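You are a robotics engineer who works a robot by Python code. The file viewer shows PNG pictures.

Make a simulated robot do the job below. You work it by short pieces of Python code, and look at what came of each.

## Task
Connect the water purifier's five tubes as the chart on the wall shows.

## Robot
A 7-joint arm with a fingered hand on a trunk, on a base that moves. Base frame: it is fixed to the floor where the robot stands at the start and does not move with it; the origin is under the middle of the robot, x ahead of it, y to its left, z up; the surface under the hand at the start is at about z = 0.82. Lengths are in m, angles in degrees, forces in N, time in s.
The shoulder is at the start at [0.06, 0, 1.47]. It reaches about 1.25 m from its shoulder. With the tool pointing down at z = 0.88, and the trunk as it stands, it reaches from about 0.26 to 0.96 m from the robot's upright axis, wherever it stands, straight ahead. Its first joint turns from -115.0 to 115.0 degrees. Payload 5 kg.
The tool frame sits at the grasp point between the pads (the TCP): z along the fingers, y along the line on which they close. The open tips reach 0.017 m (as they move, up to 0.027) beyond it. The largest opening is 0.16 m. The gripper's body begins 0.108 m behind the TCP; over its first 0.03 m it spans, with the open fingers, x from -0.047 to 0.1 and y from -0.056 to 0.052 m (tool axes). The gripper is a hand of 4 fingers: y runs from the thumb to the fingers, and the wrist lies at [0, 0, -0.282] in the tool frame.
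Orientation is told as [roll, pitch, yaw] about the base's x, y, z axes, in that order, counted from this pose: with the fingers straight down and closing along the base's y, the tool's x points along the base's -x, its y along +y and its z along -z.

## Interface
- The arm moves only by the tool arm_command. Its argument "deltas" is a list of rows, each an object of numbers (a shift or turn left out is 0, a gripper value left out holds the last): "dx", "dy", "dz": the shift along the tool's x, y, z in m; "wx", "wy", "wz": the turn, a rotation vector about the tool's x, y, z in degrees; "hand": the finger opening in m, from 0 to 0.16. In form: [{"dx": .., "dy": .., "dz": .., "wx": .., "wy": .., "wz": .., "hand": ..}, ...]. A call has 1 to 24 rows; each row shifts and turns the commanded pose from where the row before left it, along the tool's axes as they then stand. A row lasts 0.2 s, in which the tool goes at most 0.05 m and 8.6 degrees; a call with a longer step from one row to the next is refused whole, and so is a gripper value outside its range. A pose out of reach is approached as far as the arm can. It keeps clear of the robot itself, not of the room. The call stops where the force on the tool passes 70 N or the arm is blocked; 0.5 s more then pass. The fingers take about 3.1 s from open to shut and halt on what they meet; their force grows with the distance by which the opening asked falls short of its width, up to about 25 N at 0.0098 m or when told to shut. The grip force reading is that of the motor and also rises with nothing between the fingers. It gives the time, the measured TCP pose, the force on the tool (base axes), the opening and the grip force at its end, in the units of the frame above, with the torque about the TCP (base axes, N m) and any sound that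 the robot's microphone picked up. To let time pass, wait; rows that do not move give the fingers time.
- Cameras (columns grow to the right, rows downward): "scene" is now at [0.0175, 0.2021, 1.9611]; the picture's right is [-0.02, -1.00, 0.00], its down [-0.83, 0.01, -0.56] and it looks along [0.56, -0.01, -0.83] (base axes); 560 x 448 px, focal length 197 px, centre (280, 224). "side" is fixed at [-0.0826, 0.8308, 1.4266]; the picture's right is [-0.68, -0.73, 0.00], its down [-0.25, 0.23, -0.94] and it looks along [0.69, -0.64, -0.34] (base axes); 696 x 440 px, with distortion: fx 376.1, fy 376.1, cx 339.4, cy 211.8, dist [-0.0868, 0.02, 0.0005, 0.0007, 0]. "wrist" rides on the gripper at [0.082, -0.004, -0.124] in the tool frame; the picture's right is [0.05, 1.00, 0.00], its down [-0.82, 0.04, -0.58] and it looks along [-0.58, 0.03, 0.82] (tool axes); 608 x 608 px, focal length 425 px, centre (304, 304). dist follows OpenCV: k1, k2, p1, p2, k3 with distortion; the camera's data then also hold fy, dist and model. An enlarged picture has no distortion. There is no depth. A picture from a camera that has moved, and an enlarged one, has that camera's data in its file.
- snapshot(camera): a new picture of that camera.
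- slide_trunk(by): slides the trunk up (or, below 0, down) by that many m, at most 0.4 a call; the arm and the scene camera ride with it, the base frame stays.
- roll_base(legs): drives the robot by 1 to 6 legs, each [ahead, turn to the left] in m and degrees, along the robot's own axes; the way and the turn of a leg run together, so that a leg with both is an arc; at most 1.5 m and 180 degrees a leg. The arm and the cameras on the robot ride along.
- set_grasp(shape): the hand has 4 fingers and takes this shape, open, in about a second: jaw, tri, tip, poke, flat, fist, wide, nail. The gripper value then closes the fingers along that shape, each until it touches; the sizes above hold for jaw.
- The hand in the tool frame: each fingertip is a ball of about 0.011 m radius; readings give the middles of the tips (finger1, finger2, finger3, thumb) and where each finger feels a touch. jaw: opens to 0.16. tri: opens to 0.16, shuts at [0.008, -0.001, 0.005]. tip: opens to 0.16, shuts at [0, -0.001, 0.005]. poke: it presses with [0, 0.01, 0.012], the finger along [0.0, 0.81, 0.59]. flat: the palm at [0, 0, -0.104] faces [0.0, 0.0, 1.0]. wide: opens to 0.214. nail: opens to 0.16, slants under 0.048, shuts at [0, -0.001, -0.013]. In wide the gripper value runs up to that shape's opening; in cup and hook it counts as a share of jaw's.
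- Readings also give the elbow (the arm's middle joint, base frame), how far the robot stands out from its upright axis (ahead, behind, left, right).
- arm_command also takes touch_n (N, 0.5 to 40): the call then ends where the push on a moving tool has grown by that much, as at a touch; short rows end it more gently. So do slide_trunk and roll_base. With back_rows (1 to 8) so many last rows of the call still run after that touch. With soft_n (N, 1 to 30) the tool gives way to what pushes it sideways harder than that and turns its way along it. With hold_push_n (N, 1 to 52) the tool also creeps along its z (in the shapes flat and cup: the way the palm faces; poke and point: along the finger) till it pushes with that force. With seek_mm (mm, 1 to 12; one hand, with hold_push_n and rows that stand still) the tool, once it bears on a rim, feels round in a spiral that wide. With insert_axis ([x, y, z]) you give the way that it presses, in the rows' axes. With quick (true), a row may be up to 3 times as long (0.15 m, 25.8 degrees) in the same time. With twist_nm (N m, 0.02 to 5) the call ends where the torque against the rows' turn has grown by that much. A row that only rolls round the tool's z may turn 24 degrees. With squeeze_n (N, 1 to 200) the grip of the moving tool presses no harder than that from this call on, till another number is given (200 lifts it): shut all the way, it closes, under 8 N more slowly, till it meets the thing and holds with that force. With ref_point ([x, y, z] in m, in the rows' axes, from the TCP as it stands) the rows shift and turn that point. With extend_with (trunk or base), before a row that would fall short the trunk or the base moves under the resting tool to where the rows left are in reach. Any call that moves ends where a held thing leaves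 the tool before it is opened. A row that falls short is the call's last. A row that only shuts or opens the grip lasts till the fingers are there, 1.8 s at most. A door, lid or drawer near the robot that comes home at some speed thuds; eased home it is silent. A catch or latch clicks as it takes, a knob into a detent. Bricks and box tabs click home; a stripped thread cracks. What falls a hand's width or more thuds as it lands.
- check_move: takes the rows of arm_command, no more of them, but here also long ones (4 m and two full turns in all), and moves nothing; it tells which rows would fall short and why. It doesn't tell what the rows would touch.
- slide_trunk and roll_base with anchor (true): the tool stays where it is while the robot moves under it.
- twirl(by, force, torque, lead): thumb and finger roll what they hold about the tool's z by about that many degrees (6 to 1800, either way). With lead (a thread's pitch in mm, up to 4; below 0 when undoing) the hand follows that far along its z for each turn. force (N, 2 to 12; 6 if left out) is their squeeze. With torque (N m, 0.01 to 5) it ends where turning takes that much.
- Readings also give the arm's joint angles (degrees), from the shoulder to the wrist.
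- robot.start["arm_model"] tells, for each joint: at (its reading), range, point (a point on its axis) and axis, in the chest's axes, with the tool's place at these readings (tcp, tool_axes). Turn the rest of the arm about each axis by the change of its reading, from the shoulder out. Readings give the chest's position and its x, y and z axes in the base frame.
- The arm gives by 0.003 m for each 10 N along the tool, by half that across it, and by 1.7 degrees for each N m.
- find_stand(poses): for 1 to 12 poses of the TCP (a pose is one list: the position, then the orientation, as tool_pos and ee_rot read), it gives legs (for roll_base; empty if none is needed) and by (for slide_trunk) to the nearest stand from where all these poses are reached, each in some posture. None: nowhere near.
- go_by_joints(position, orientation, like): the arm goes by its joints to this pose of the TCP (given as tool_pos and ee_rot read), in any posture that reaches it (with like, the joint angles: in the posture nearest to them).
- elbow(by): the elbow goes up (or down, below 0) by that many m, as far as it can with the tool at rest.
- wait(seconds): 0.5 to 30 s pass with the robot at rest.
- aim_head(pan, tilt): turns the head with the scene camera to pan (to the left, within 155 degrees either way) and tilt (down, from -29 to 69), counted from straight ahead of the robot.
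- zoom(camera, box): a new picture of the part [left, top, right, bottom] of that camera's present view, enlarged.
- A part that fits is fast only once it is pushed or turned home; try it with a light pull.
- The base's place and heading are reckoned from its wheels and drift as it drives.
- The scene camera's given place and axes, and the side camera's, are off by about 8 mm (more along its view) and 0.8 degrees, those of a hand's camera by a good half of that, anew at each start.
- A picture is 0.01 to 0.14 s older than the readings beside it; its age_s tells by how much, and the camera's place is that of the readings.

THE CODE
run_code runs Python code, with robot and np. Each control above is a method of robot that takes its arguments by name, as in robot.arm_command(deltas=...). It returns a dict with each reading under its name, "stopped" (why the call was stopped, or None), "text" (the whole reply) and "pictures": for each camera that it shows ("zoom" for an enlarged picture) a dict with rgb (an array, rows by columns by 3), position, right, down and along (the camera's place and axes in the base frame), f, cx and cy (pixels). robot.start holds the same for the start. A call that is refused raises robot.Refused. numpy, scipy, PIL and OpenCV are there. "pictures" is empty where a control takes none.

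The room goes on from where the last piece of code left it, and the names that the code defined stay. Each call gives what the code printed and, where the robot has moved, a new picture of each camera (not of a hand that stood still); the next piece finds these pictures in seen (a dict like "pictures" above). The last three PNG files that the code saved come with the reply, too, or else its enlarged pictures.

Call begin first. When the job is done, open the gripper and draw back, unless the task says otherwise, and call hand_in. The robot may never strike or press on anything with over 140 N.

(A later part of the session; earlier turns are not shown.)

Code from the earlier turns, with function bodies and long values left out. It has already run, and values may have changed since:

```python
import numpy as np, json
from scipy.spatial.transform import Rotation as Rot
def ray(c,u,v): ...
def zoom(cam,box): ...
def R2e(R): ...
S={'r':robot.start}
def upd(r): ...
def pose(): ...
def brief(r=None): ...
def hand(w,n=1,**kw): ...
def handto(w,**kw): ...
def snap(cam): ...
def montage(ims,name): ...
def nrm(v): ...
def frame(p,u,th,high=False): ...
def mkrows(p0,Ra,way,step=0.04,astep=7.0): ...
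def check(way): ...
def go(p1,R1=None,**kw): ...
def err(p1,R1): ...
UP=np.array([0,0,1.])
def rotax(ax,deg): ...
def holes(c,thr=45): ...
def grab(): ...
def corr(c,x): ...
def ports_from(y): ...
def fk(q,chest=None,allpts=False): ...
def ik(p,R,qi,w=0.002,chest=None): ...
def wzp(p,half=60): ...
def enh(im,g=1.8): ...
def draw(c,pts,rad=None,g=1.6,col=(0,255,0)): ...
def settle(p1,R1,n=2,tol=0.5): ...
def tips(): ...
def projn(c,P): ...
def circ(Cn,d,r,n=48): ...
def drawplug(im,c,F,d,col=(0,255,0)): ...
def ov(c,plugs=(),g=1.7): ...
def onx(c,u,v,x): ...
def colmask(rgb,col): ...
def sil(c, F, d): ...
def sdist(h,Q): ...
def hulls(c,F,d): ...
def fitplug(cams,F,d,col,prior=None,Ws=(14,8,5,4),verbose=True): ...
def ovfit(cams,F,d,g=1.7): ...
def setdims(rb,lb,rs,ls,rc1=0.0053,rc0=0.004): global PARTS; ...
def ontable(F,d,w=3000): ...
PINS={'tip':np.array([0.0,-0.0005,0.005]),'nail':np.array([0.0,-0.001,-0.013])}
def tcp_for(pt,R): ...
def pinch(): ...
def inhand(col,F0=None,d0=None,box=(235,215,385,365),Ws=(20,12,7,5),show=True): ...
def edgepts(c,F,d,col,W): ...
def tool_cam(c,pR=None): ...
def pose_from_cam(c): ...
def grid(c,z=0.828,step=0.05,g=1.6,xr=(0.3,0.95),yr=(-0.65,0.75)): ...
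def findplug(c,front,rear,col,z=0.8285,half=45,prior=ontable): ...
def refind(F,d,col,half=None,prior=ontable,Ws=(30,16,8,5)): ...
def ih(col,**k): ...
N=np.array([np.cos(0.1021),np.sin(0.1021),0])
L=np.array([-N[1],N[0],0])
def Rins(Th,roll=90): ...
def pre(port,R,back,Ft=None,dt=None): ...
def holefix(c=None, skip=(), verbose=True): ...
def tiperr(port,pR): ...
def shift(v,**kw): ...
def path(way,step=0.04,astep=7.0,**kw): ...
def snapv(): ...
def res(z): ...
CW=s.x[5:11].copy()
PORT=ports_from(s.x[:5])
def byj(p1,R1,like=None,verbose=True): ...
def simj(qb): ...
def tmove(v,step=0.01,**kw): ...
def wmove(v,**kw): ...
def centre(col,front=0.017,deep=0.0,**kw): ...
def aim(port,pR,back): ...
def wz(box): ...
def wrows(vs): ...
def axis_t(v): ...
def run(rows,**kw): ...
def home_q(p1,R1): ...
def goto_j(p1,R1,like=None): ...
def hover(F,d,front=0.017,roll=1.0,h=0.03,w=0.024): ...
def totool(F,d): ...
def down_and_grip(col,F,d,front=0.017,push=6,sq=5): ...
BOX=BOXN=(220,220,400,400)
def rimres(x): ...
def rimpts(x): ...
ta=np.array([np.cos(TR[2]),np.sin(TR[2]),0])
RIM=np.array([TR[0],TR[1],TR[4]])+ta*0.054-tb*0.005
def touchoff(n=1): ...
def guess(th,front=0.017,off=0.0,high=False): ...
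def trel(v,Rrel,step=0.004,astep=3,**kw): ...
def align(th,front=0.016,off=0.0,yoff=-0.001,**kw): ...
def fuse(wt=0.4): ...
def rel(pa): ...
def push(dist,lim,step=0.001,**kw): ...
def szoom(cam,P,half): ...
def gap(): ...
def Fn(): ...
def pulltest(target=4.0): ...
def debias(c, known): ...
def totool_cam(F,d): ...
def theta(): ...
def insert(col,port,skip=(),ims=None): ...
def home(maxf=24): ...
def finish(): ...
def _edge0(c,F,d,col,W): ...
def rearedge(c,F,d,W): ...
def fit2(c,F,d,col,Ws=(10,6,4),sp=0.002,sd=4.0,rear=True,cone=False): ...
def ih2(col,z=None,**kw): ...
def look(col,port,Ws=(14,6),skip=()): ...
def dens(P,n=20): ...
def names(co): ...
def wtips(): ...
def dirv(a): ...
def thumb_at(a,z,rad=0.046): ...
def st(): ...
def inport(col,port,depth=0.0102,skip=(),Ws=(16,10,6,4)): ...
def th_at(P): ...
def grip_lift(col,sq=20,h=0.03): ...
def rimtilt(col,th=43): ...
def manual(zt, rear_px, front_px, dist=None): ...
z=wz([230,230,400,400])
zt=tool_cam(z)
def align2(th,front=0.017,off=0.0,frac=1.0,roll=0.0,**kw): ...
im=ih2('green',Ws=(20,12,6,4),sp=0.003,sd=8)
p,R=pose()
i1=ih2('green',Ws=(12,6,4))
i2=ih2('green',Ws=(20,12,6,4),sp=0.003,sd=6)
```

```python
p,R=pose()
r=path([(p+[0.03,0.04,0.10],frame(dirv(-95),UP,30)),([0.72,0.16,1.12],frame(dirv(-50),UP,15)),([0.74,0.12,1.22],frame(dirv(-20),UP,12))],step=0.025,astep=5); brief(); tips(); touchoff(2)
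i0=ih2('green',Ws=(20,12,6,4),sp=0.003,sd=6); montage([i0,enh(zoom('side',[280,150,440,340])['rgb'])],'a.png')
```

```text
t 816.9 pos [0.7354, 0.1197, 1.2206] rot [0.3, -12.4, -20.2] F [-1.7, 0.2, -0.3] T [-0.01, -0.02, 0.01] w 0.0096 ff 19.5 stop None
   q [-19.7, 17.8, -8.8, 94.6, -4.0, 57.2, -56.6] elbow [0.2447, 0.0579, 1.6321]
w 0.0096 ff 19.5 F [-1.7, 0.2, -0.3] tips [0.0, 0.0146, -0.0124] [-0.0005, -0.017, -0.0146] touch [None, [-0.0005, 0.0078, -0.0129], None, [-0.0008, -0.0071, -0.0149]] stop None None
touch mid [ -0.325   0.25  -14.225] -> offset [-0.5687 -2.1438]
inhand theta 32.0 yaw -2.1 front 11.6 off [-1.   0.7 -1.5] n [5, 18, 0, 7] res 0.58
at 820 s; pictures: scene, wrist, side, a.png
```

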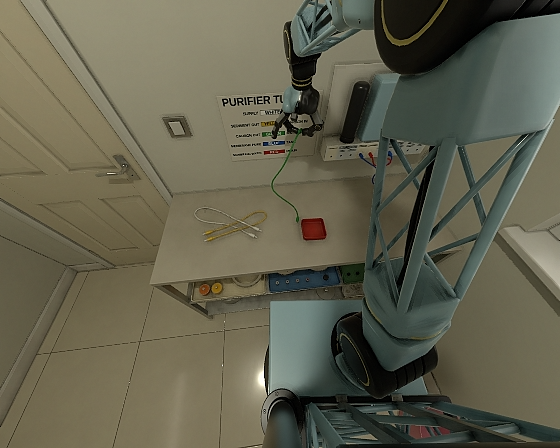

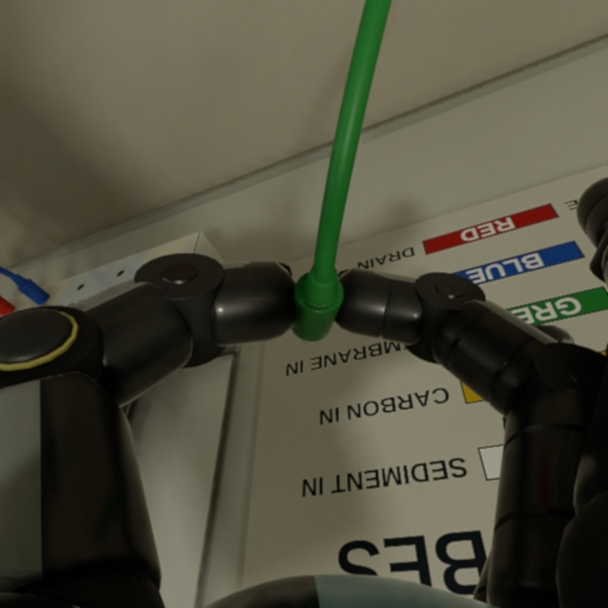

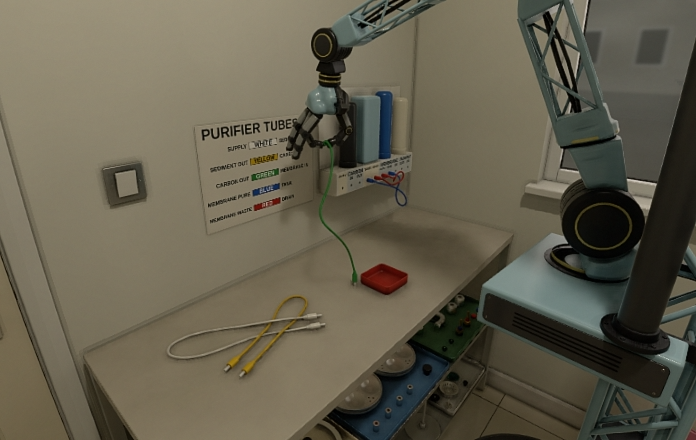

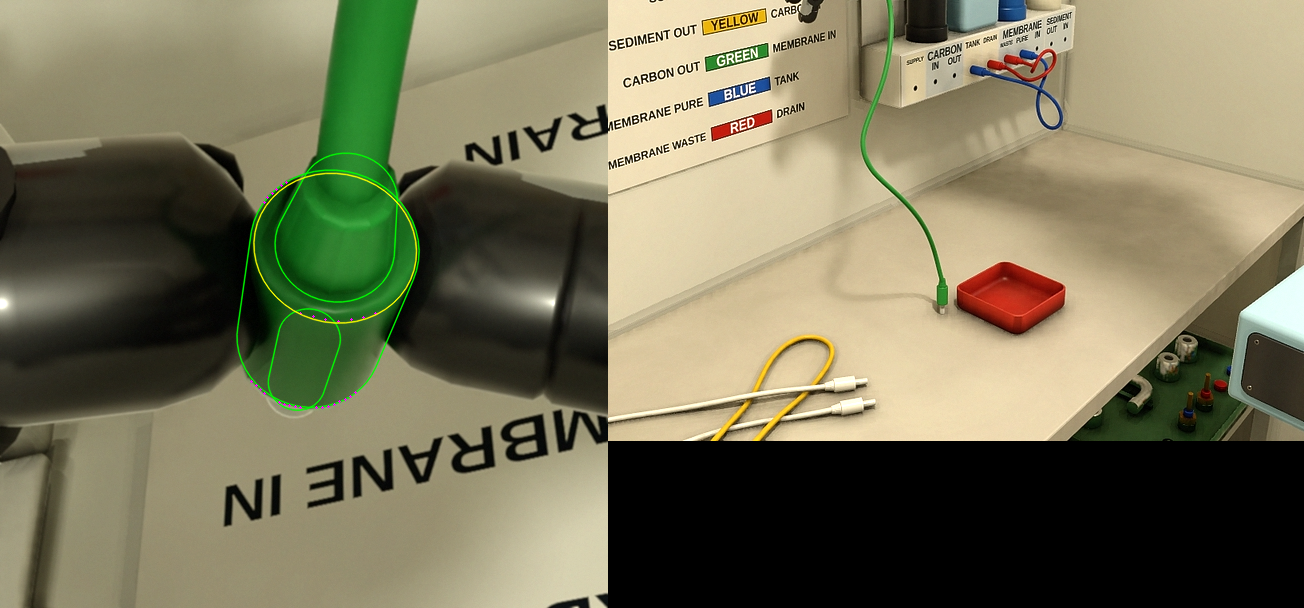

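```python
Rt=rotax(dirv(-97),6)@frame(dirv(-97),UP,42)
r=path([([0.70,0.20,1.20],frame(dirv(-50),UP,22)),([0.66,0.14,1.03],frame(dirv(-85),UP,35)),(tcp_for(RIM+[0,0.004,0.06],Rt),Rt),(tcp_for(RIM+[0,0,0.03],Rt),Rt)],step=0.025,astep=5); brief(); tips(); touchoff(1)
i0=ih2('green',Ws=(20,12,6,4),sp=0.003,sd=6)
p,R=pose(); print(p+R@S['Ft']-RIM,R@S['dt'])
montage([i0,enh(zoom('side',[300,220,420,330])['rgb'])],'a.png')
```

```text
t 830.7 pos [0.6167, 0.0266, 0.8705] rot [8.1, -41.7, -102.3] F [0.1, -0.4, -0.4] T [0.01, 0.0, 0.01] w 0.0096 ff 20.3 stop None
   q [-46.2, 50.5, -31.5, 112.6, -23.2, 41.1, 50.7] elbow [0.3596, 0.2799, 1.4608]
w 0.0096 ff 20.3 F [0.1, -0.4, -0.4] tips [0.0, 0.0146, -0.0124] [-0.0005, -0.017, -0.0146] touch [None, [-0.0003, 0.0081, -0.0134], None, [-0.0013, -0.0067, -0.0156]] stop None None
touch mid [ -0.8   0.7 -14.5] -> offset [-1.4   -2.625]
inhand theta 25.5 yaw -2.3 front 13.6 off [-0.7  1.  -1.4] n [12, 25, 0, 10] res 0.61
[-0.0002 -0.0128  0.0369] [-0.1845 -0.9429  0.2774]
at 831 s; pictures: scene, wrist, side, a.png
```

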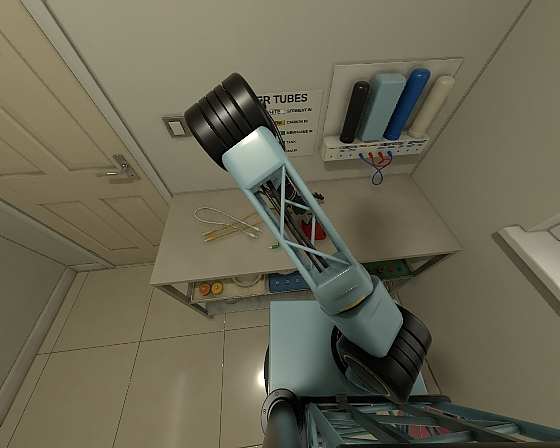

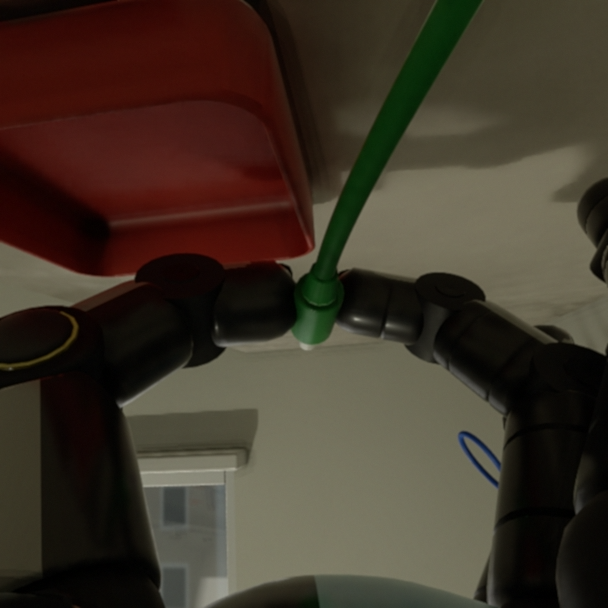

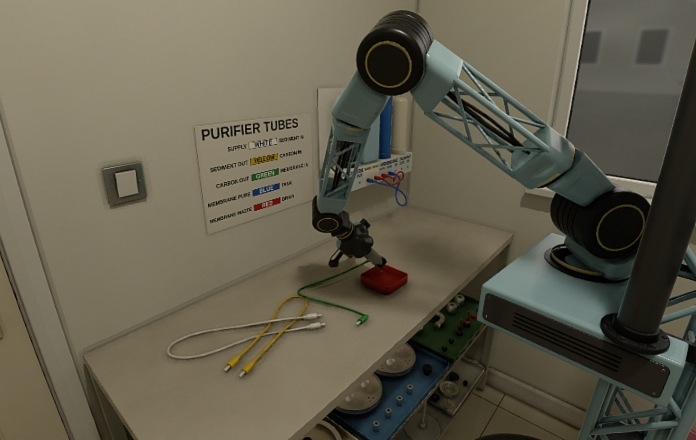

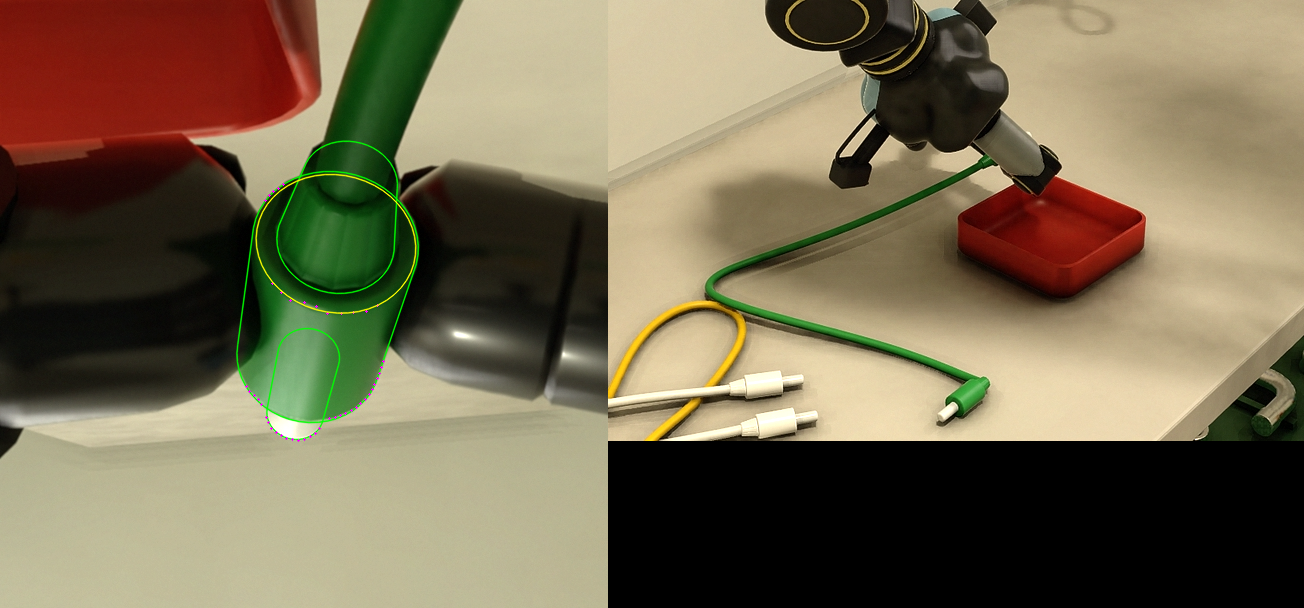

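```python
p,R=pose(); ax=p+R@(S['Ft']-0.020*S['dt']); print((ax-RIM)@ta, ax[2]-RIM[2])
r=wmove(-ta*((ax-RIM)@ta-0.0005)+[0,0,-(ax[2]-RIM[2]-0.012)],step=0.005)
r=wmove([0,0,-0.006],step=0.001,touch_n=1.5); tips(); print(pinch()-RIM)
r=hand(0.016); tips()
i0=ih2('green',Ws=(20,12,6,4),sp=0.003,sd=8); p,R=pose(); print(p+R@S['Ft']-RIM,R@S['dt'])
montage([i0,enh(zoom('side',[340,235,410,295])['rgb'])],'a.png')
```

```text
0.003518922859320391 0.031363281924755126
STOPPED stopped in row 6: the force on the tool changed by as much as was asked; the commanded pos
w 0.0097 ff 20.2 F [0.3, 0.2, 1.0] tips [0.0, 0.0146, -0.0124] [-0.0005, -0.0163, -0.0149] touch [None, [-0.0004, 0.0082, -0.0141], None, [-0.0009, -0.007, -0.0161]] stop stopped in row 6: the force on the tool changed by as much as was asked; the commanded pose now lies on the row's line, as far along as the tool got None
[-0.0018  0.0006  0.0092]
w 0.0145 ff 0.0 F [-0.1, 0.8, -0.4] tips [-0.0004, 0.0182, -0.0123] [0.0004, -0.0193, -0.0156] touch None stop None None
inhand theta 28.4 yaw -6.4 front 14.3 off [-0.7  1.  -1.1] n [10, 35, 0, 14] res 0.53
[-0.0046 -0.013   0.0135] [-0.2527 -0.9426  0.2182]
at 835 s; pictures: scene, wrist, side, a.png
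```

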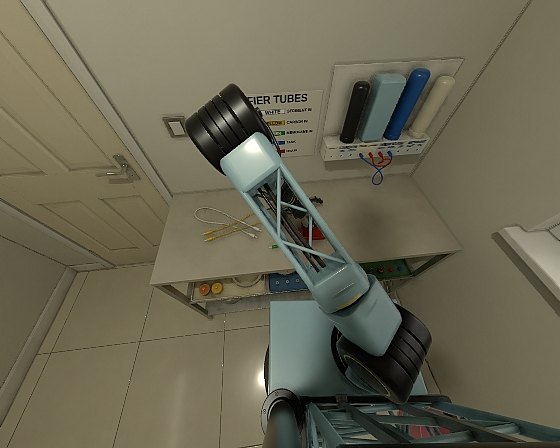

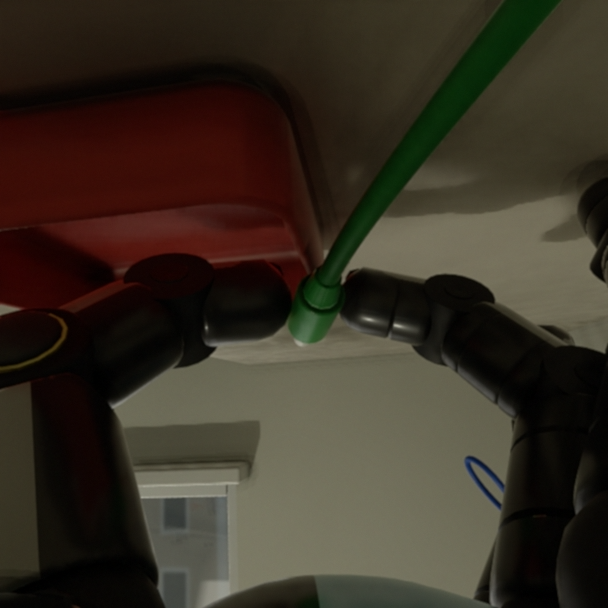

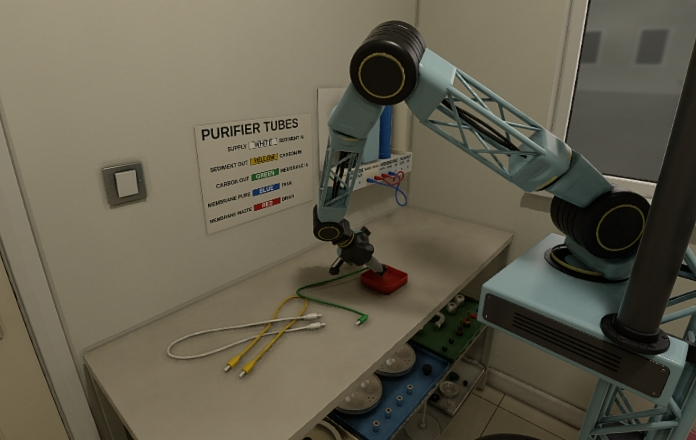

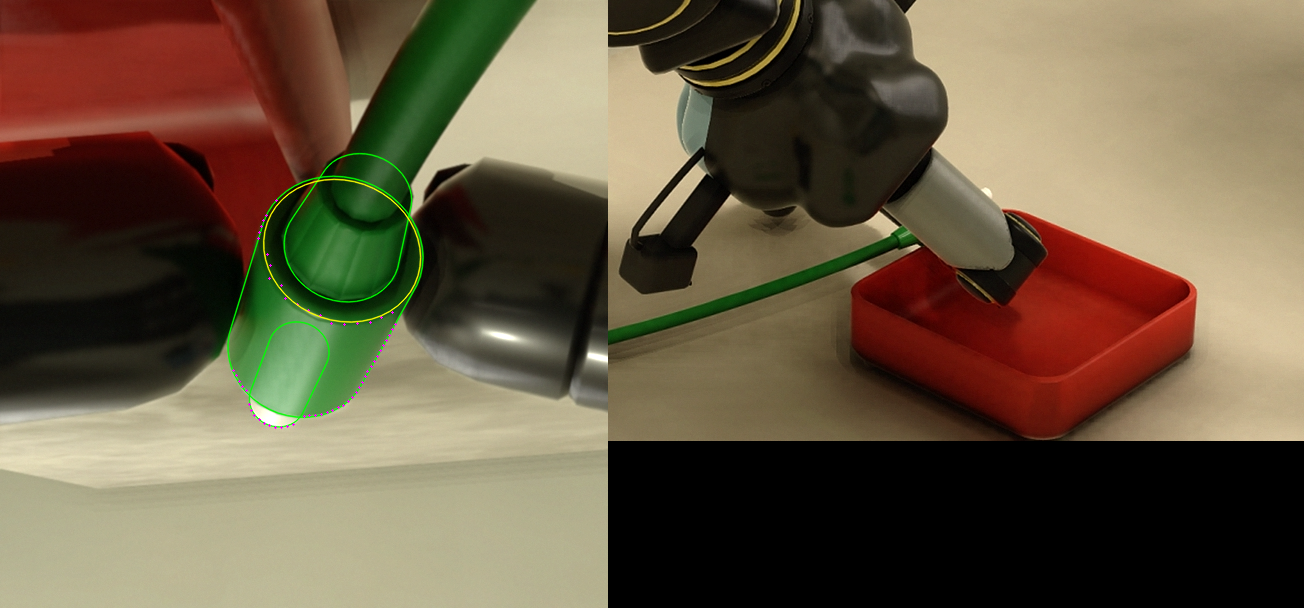

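```python
r=align2(41,front=0.0175,off=0.001,frac=0.8,roll=1.0,astep=2); tips(); print(pinch()-RIM); print(wtips())
i0=ih2('green',Ws=(20,12,6,4),sp=0.003,sd=8)
r=hand(0.0,squeeze_n=4); tips()
def toff(n=3):
    o=[]
    for i in range(n):
        r=upd(robot.wait(seconds=0.5)) if n>1 else S['r']; t=r.get('touch'); f=np.array(r['fingertips'])
        if t and t[1] is not None and t[3] is not None: o.append((np.array(t[1])+np.array(t[3])-f[1]-f[3])/2)
    if not o: print('no touch'); return None
    nn=nrm(np.cross([0,1.,0],S['dt'])); nn=nn*np.sign(nn[2]); m=np.mean(o,0)@nn*1.75; print('touch offset %.1f'%(m*1000)); return m
toff(4)
i1=ih2('green',Ws=(12,6,4))
montage([i0,i1],'a.png')
```

```text
align [-1.4  1.7 -3.8] [  2.1 -12.6   4.8]
w 0.0146 ff 0.2 F [-0.2, 0.3, -0.5] tips [-0.0004, 0.0182, -0.0123] [0.0004, -0.0193, -0.0156] touch None stop None None
[0.0014 0.0027 0.0104]
[[ 0.7138  0.0226  0.8389]
 [ 0.6342  0.0338  0.8615]
 [ 0.7001 -0.0104  0.8863]
 [ 0.5983  0.0444  0.8576]]
inhand theta 38.4 yaw 3.4 front 15.1 off [ 0.1 -0.8  0.2] n [0, 26, 0, 8] res 0.67
w 0.0126 ff 4.2 F [0.6, 0.8, -0.7] tips [-0.0003, 0.0163, -0.012] [0.0002, -0.0183, -0.0144] touch [None, [-0.0005, 0.0071, -0.0132], None, [0.0002, -0.007, -0.0129]] stop None None
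touch offset 0.1
inhand theta 39.3 yaw 2.4 front 14.8 off [ 0.2 -0.5  0.3] n [0, 18, 0, 9] res 0.40
at 840 s; pictures: scene, wrist, side, a.png
```

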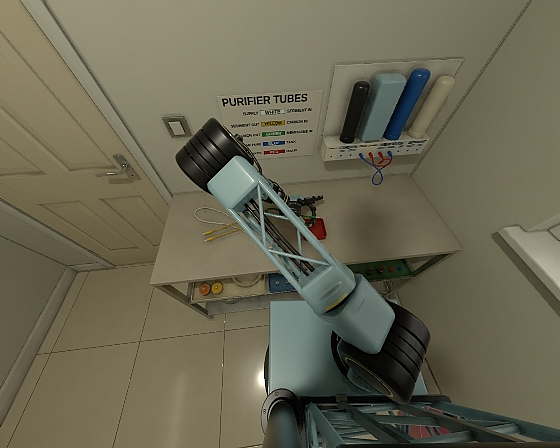

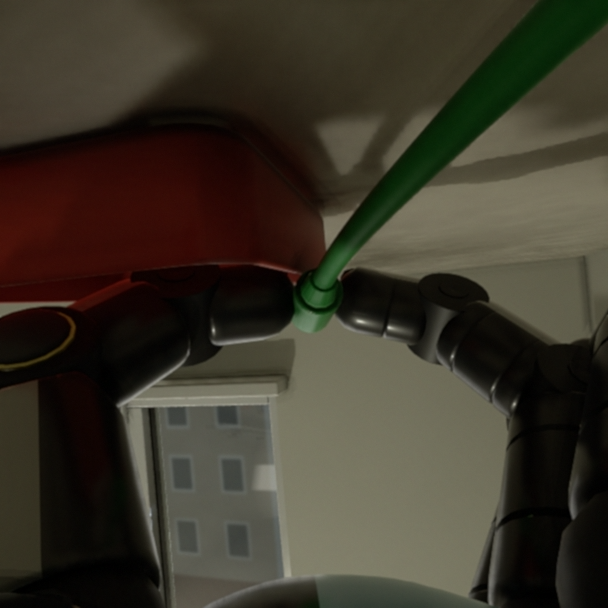

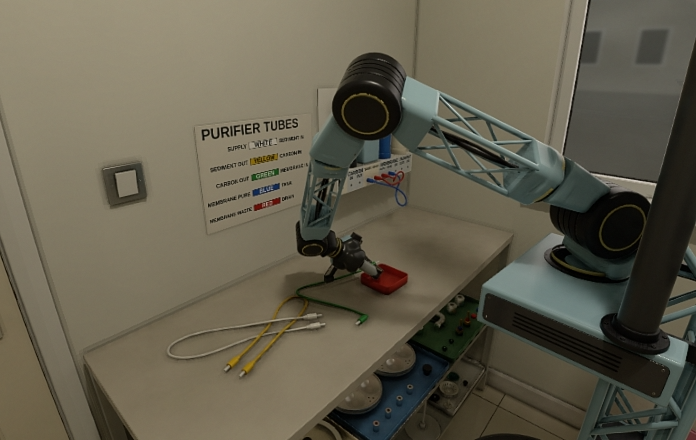

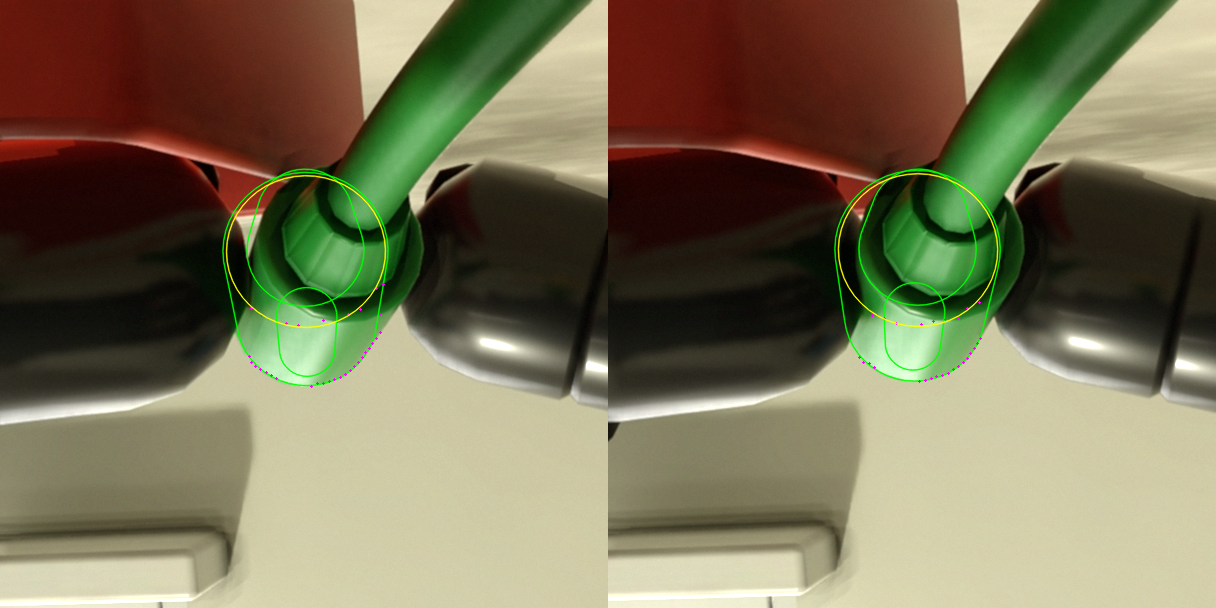

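```python
hand(0.0,squeeze_n=25); tips()
z=wz(BOX); manual(tool_cam(z),(337,243),(300,312)); i0=ih2('green',z=z,Ws=(8,5,4),sp=0.003,sd=5)
Rc=frame(dirv(-92),UP,55); Rd=frame(dirv(-80),UP,50); Ri=rotax(L,2)@Rins(39)
p,R=pose()
way=[(p+[0,0,0.03],R),(tcp_for([0.71,0.06,1.0],Rc),Rc),(tcp_for([0.72,-0.05,1.13],Rc),Rc),(tcp_for([0.70,-0.30,1.13],Rd),Rd),(tcp_for(PORT[7]-0.17*N-0.04*L+0.025*UP,Ri),Ri)]
check(way); montage([i0],'a.png')
```

```text
w 0.0094 ff 25.0 F [0.6, -0.3, -0.5] tips [0.0004, 0.015, -0.0118] [-0.0001, -0.0161, -0.0151] touch [None, [0.0003, 0.0081, -0.0127], None, [-0.0006, -0.007, -0.0143]] stop None None
inhand theta 37.8 yaw -3.3 front 12.9 off [-0.3  1.  -0.3] n [0, 23, 0, 12] res 0.42
every row is in reach
fingertips at the last pose, as now bent (base frame): [[0.69, -0.471, 0.963], [0.706, -0.441, 1.054], [0.731, -0.427, 0.958], [0.705, -0.439, 1.085]]
at 840 s; pictures: scene, wrist, side, a.png
```

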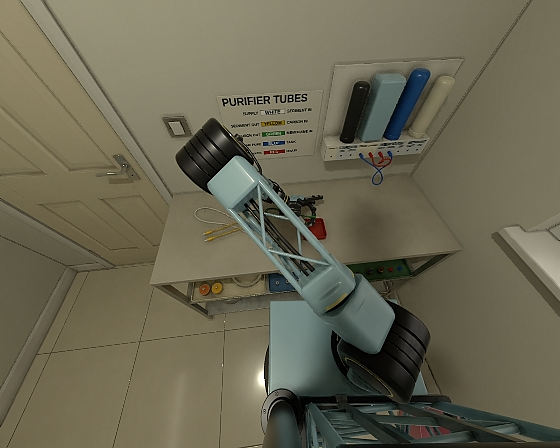

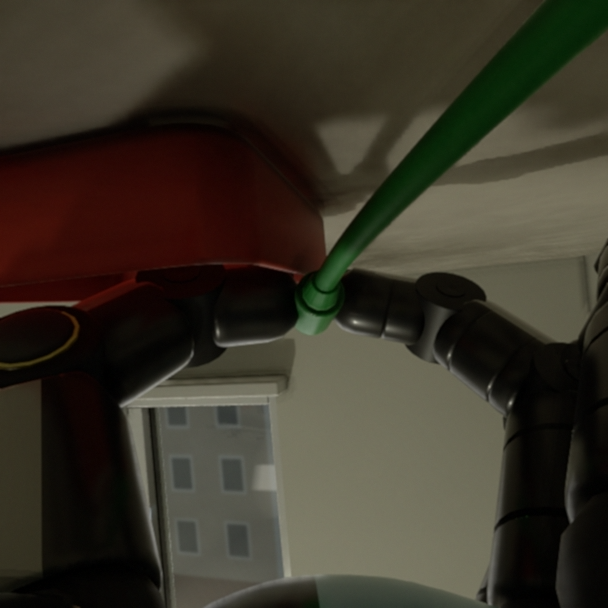

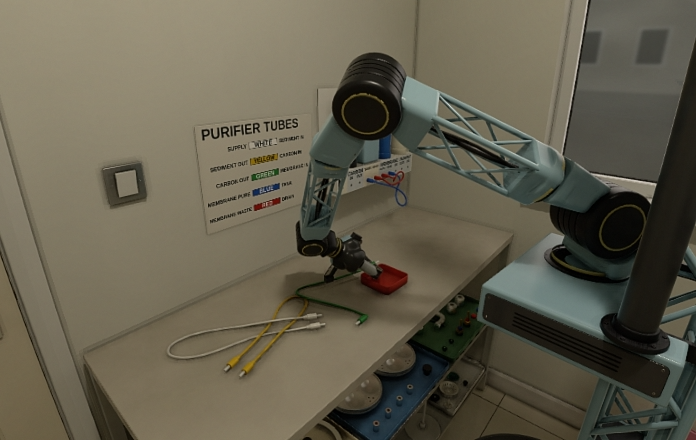

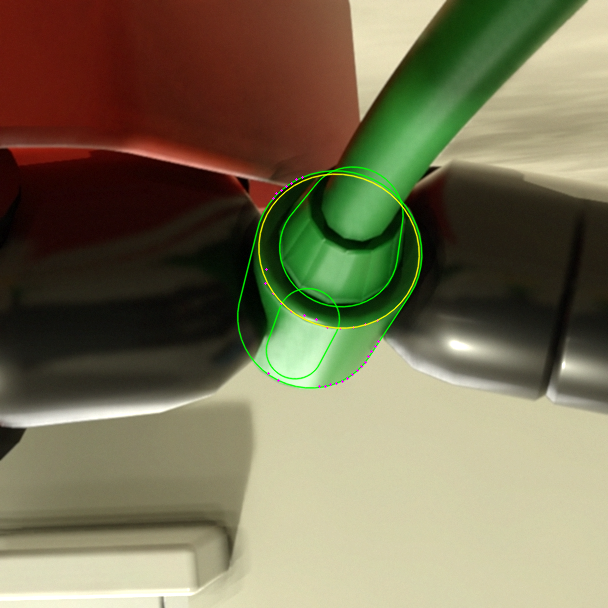

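```python
r=path(way,step=0.04,astep=8); brief(); tips(); toff(1)
z=wz(BOX); c=corr(snap('wrist'),CW)
i0=ih2('white',z=z,Ws=(12,6,4),sp=0.002,sd=5)
montage([i0,enh(z['rgb'])],'a.png')
```

```text
t 847.8 pos [0.7152, -0.4503, 1.0701] rot [-88.7, 1.4, 44.9] F [-0.5, -0.4, -0.1] T [-0.02, -0.03, -0.02] w 0.0092 ff 24.6 stop None
   q [-21.4, 69.0, -62.4, 123.9, -160.5, 57.7, 48.2] elbow [0.5139, 0.1371, 1.3285]
w 0.0092 ff 24.6 F [-0.5, -0.4, -0.1] tips [0.0004, 0.015, -0.0118] [-0.0001, -0.0161, -0.0151] touch [None, [0.0, 0.0076, -0.0129], None, [-0.0003, -0.0066, -0.0139]] stop None None
touch offset -0.3
inhand theta 36.1 yaw -4.4 front 12.6 off [-0.4  1.1 -0.4] n [0, 25, 0, 7] res 0.23
at 849 s; pictures: scene, wrist, side, a.png
```

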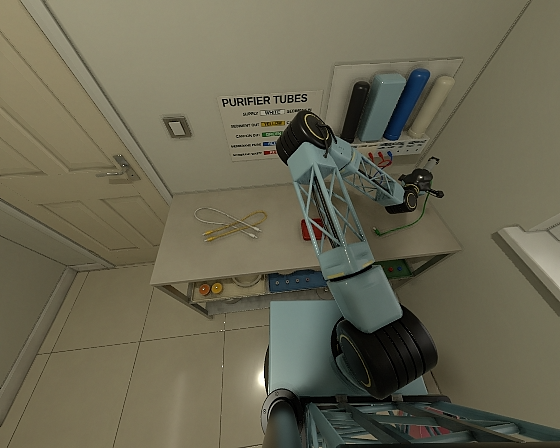

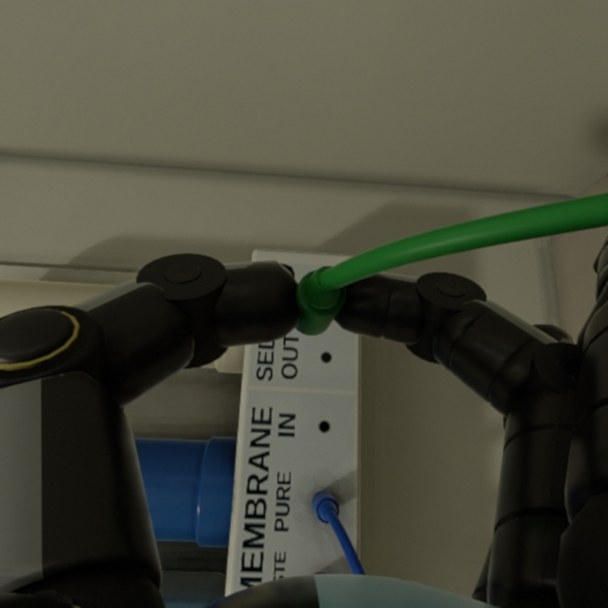

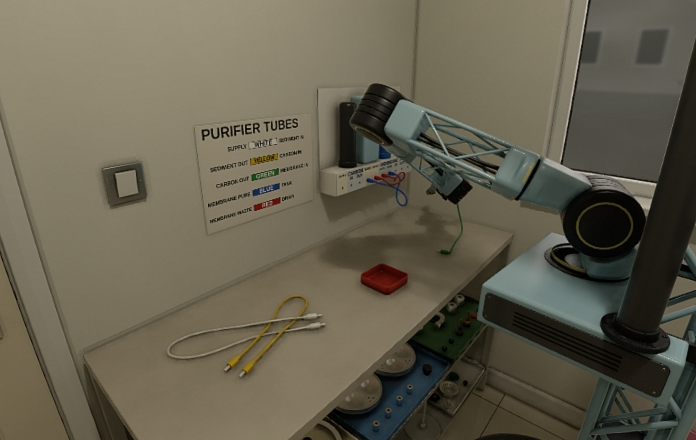

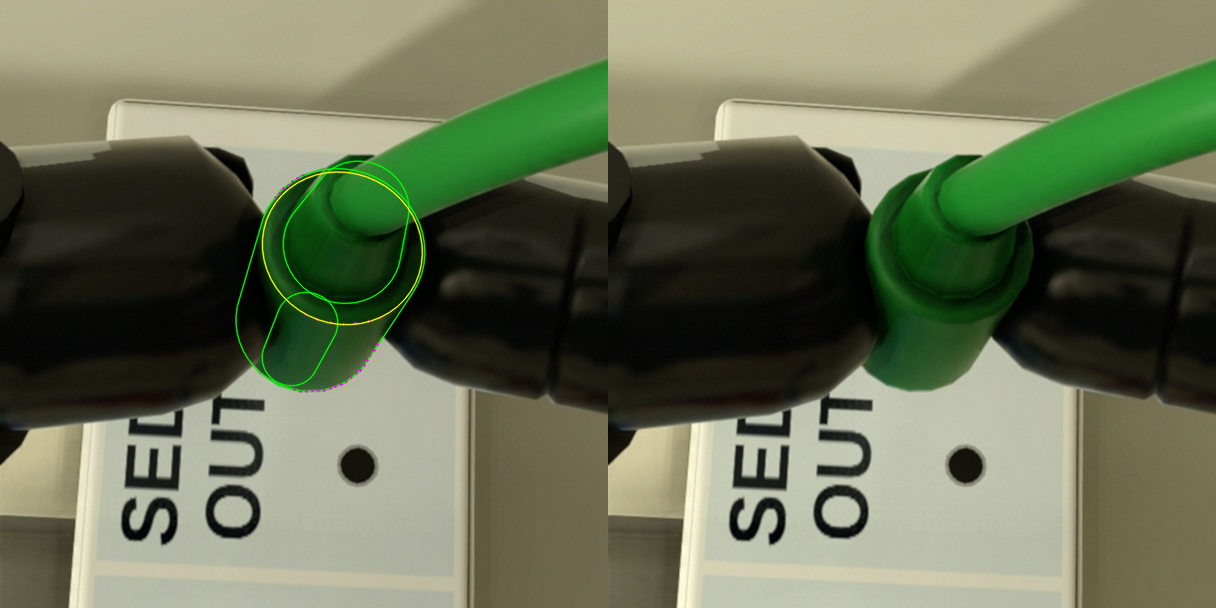

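```python
S['port']=7; S['nostem']=True
Ri=rotax(L,2.5)@Rins(38)
r=path([(pre(7,Ri,0.06)-0.04*L+0.005*UP,Ri),(pre(7,Ri,0.022)-0.03*L,Ri)],step=0.025); st()
r=path([(pre(7,Ri,0.014),Ri)],step=0.01); st(); brief()
im,pR,e=look('white',7,Ws=(10,6),skip=(3,4,5,6)); toff(1)
montage([im],'a.png')
```

```text
pinch(N,L,U) [-47.7 -29.3  -0.4] F [-0.6 -0.6 -1. ] Tz 0.1 w 0.0092 ff 25.3 ([0.0, 0.008, -0.0133], [-0.0005, -0.0072, -0.0139])
pinch(N,L,U) [-43.   -2.9   0.3] F [-0.7 -1.7 -0.4] Tz 0.19 w 0.0092 ff 25.2 ([0.0006, 0.0075, -0.0137], [0.0003, -0.0063, -0.0141])
t 856.4 pos [0.8394, -0.3994, 1.0441] rot [-88.5, 2.2, 44.1] F [-0.5, -1.8, -0.4] T [0.04, -0.02, 0.19] w 0.0092 ff 25.2 stop None
   q [-26.2, 74.2, -61.7, 109.2, -147.8, 41.8, 39.2] elbow [0.5144, 0.1796, 1.2865]
inhand theta 36.8 yaw -6.2 front 11.8 off [-0.5  0.9 -0.6] n [0, 30, 0, 10] res 0.49
  off touch -0.8 vision -0.8
holes [9, 8] shift [-0.2228  0.481   0.0457] res 0.24364324071868282
tip rel port (N,L,U) mm [-15.5574  -1.8919   0.3328] dir left 1.4 up 3.5
touch offset -0.3
at 857 s; pictures: scene, wrist, side, a.png
```

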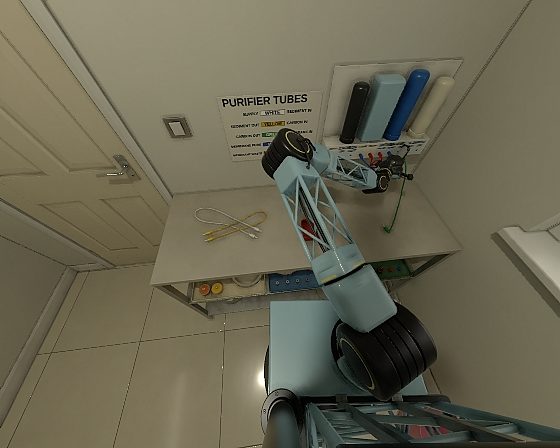

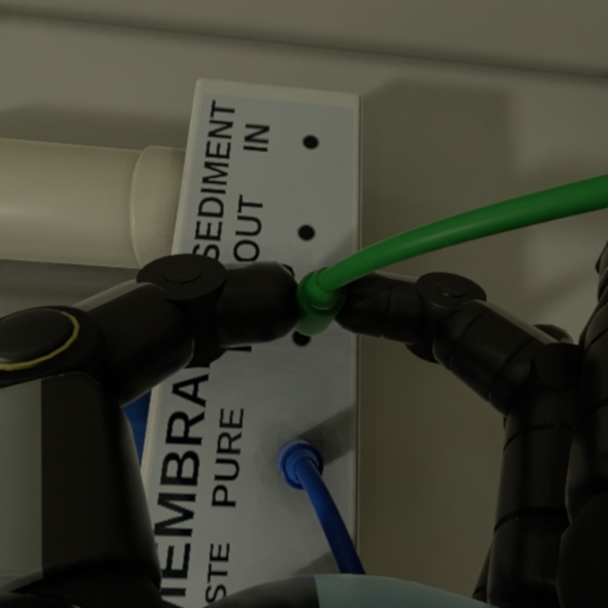

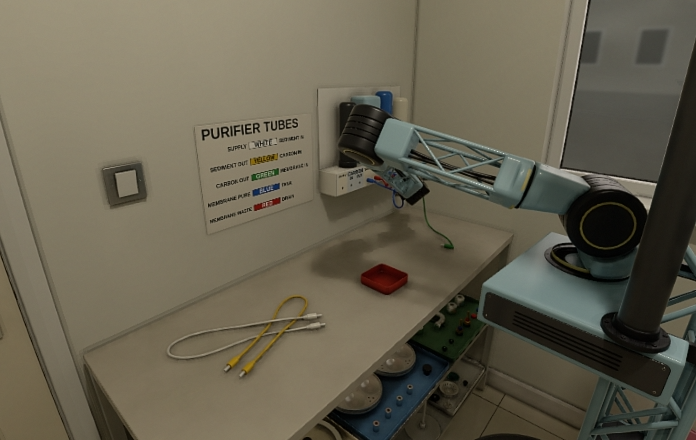

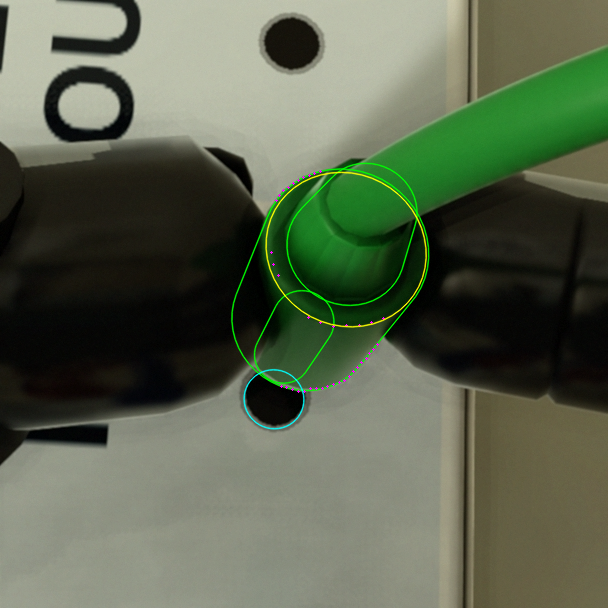

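```python
r=run(wrows([0.0019*L+0.005*N,0.005*N,np.zeros(3)])); st()
im,pR,e=look('white',7,Ws=(6,4),skip=(3,4,5,6))
lat=e-N*(e@N); pa=pose()[0]
n=int(round((-(e@N)+0.010)/0.0015))
r=run(wrows([-lat,np.zeros(3)]+[0.0015*N]*n),touch_n=5); st(); print(rel(pa),'wanted',n*1.5)
im2,pR,e=look('white',7,Ws=(6,4),skip=(3,4,5,6))
montage([im,im2],'a.png')
```

```text
pinch(N,L,U) [-33.7  -1.8   0.6] F [ 0.  -1.6  0.4] Tz 0.23 w 0.0092 ff 25.1 ([-0.0002, 0.0084, -0.0128], [0.0005, -0.0069, -0.0136])
inhand theta 37.5 yaw -6.5 front 10.9 off [-0.7  0.9 -0.8] n [0, 30, 0, 11] res 0.80
  off touch -0.1 vision -1.1
holes [9, 8] shift [ 0.0961 -0.1426  0.3814] res 0.07468883921245606
tip rel port (N,L,U) mm [-7.6516  0.3152  0.6263] dir left 0.8 up 3.9
!! stopped in row 10: the force on the tool changed by as much as was asked; the commanded pose now lies on the row's line, as far along as the tool got
pinch(N,L,U) [-24.7  -1.7  -1.1] F [-3.7 -0.3 -0.3] Tz 0.33 w 0.0093 ff 25.0 ([0.0002, 0.008, -0.0121], [0.0, -0.0067, -0.0133])
[ 9.1  0.2 -1.7] wanted 18.0
inhand theta 36.9 yaw -5.6 front 12.2 off [-0.6  1.2 -0.6] n [0, 30, 0, 10] res 0.29
  off touch 0.5 vision -0.9
holes [9, 8] shift [-0.6503 -0.7122  0.3457] res 0.17801016964838823
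tip rel port (N,L,U) mm [ 3.0816 -0.7773 -0.5006] dir left 1.7 up 3.2
at 867 s; pictures: scene, wrist, side, a.png
```

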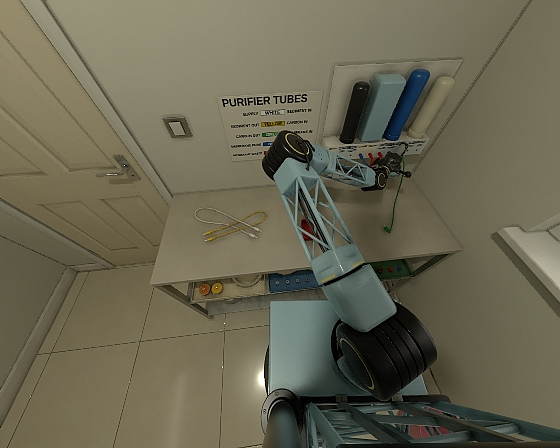

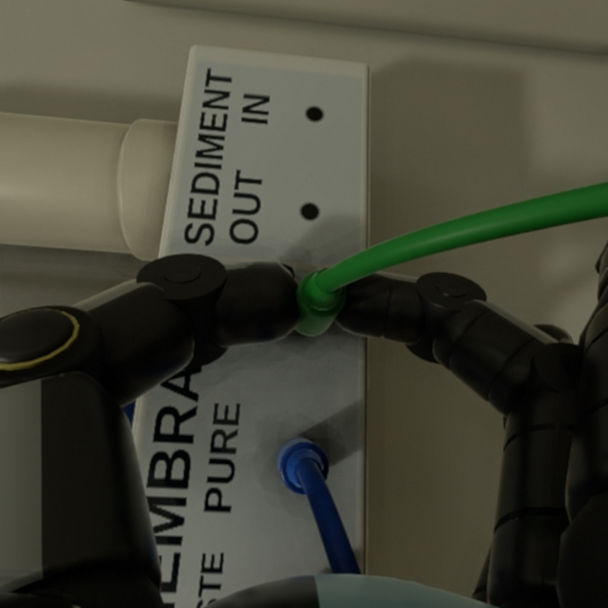

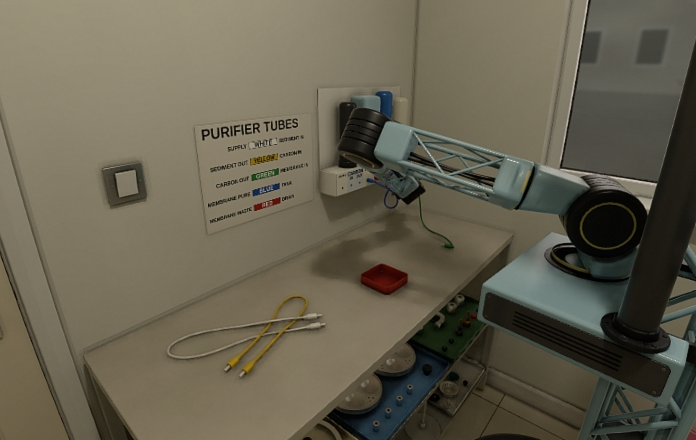

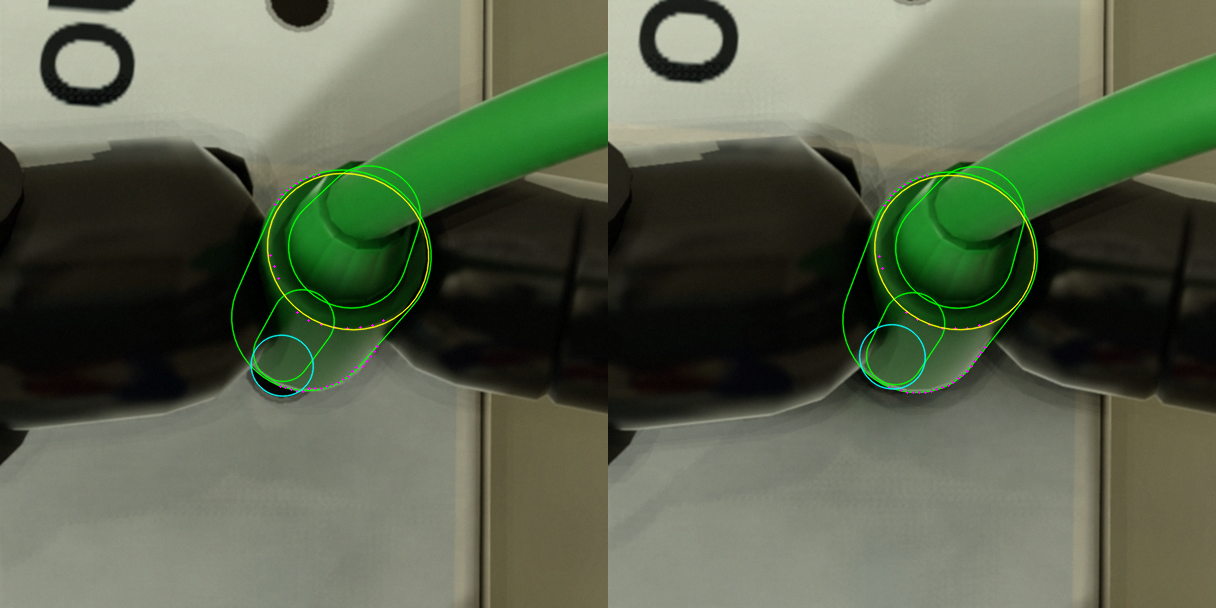

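```python
pa=pose()[0]
r=run(wrows([-0.0015*N,0.0013*UP+0.0006*L,np.zeros(3)])); st()
r=run(wrows([0.0015*N]*7),touch_n=8); st(); print(rel(pa))
im,pR,e=look('white',7,Ws=(6,4),skip=(3,4,5,6))
z=szoom('scene',PORT[6]-0.03*N,20)
montage([im,enh(z['rgb'])],'a.png')
```

```text
pinch(N,L,U) [-27.4  -1.5   0.7] F [-0.8 -2.1 -0.5] Tz 0.32 w 0.0093 ff 25.3 ([0.0003, 0.008, -0.0126], [-0.0006, -0.0073, -0.0136])
pinch(N,L,U) [-18.1  -1.    1. ] F [-7.8 -1.4 -0.8] Tz 0.55 w 0.0093 ff 24.9 ([0.0003, 0.0077, -0.0131], [-0.0001, -0.0067, -0.0139])
[6.6 0.6 2.1]
inhand theta 38.4 yaw -5.3 front 11.9 off [-0.6  1.3 -0.6] n [0, 31, 0, 12] res 0.35
  off touch -0.6 vision -0.9
holes [9, 8] shift [-0.0522 -0.2701 -0.2581] res 0.06208829753205691
tip rel port (N,L,U) mm [ 8.0885 -0.029   0.3087] dir left 0.4 up 2.6
at 870 s; pictures: scene, wrist, side, a.png
```

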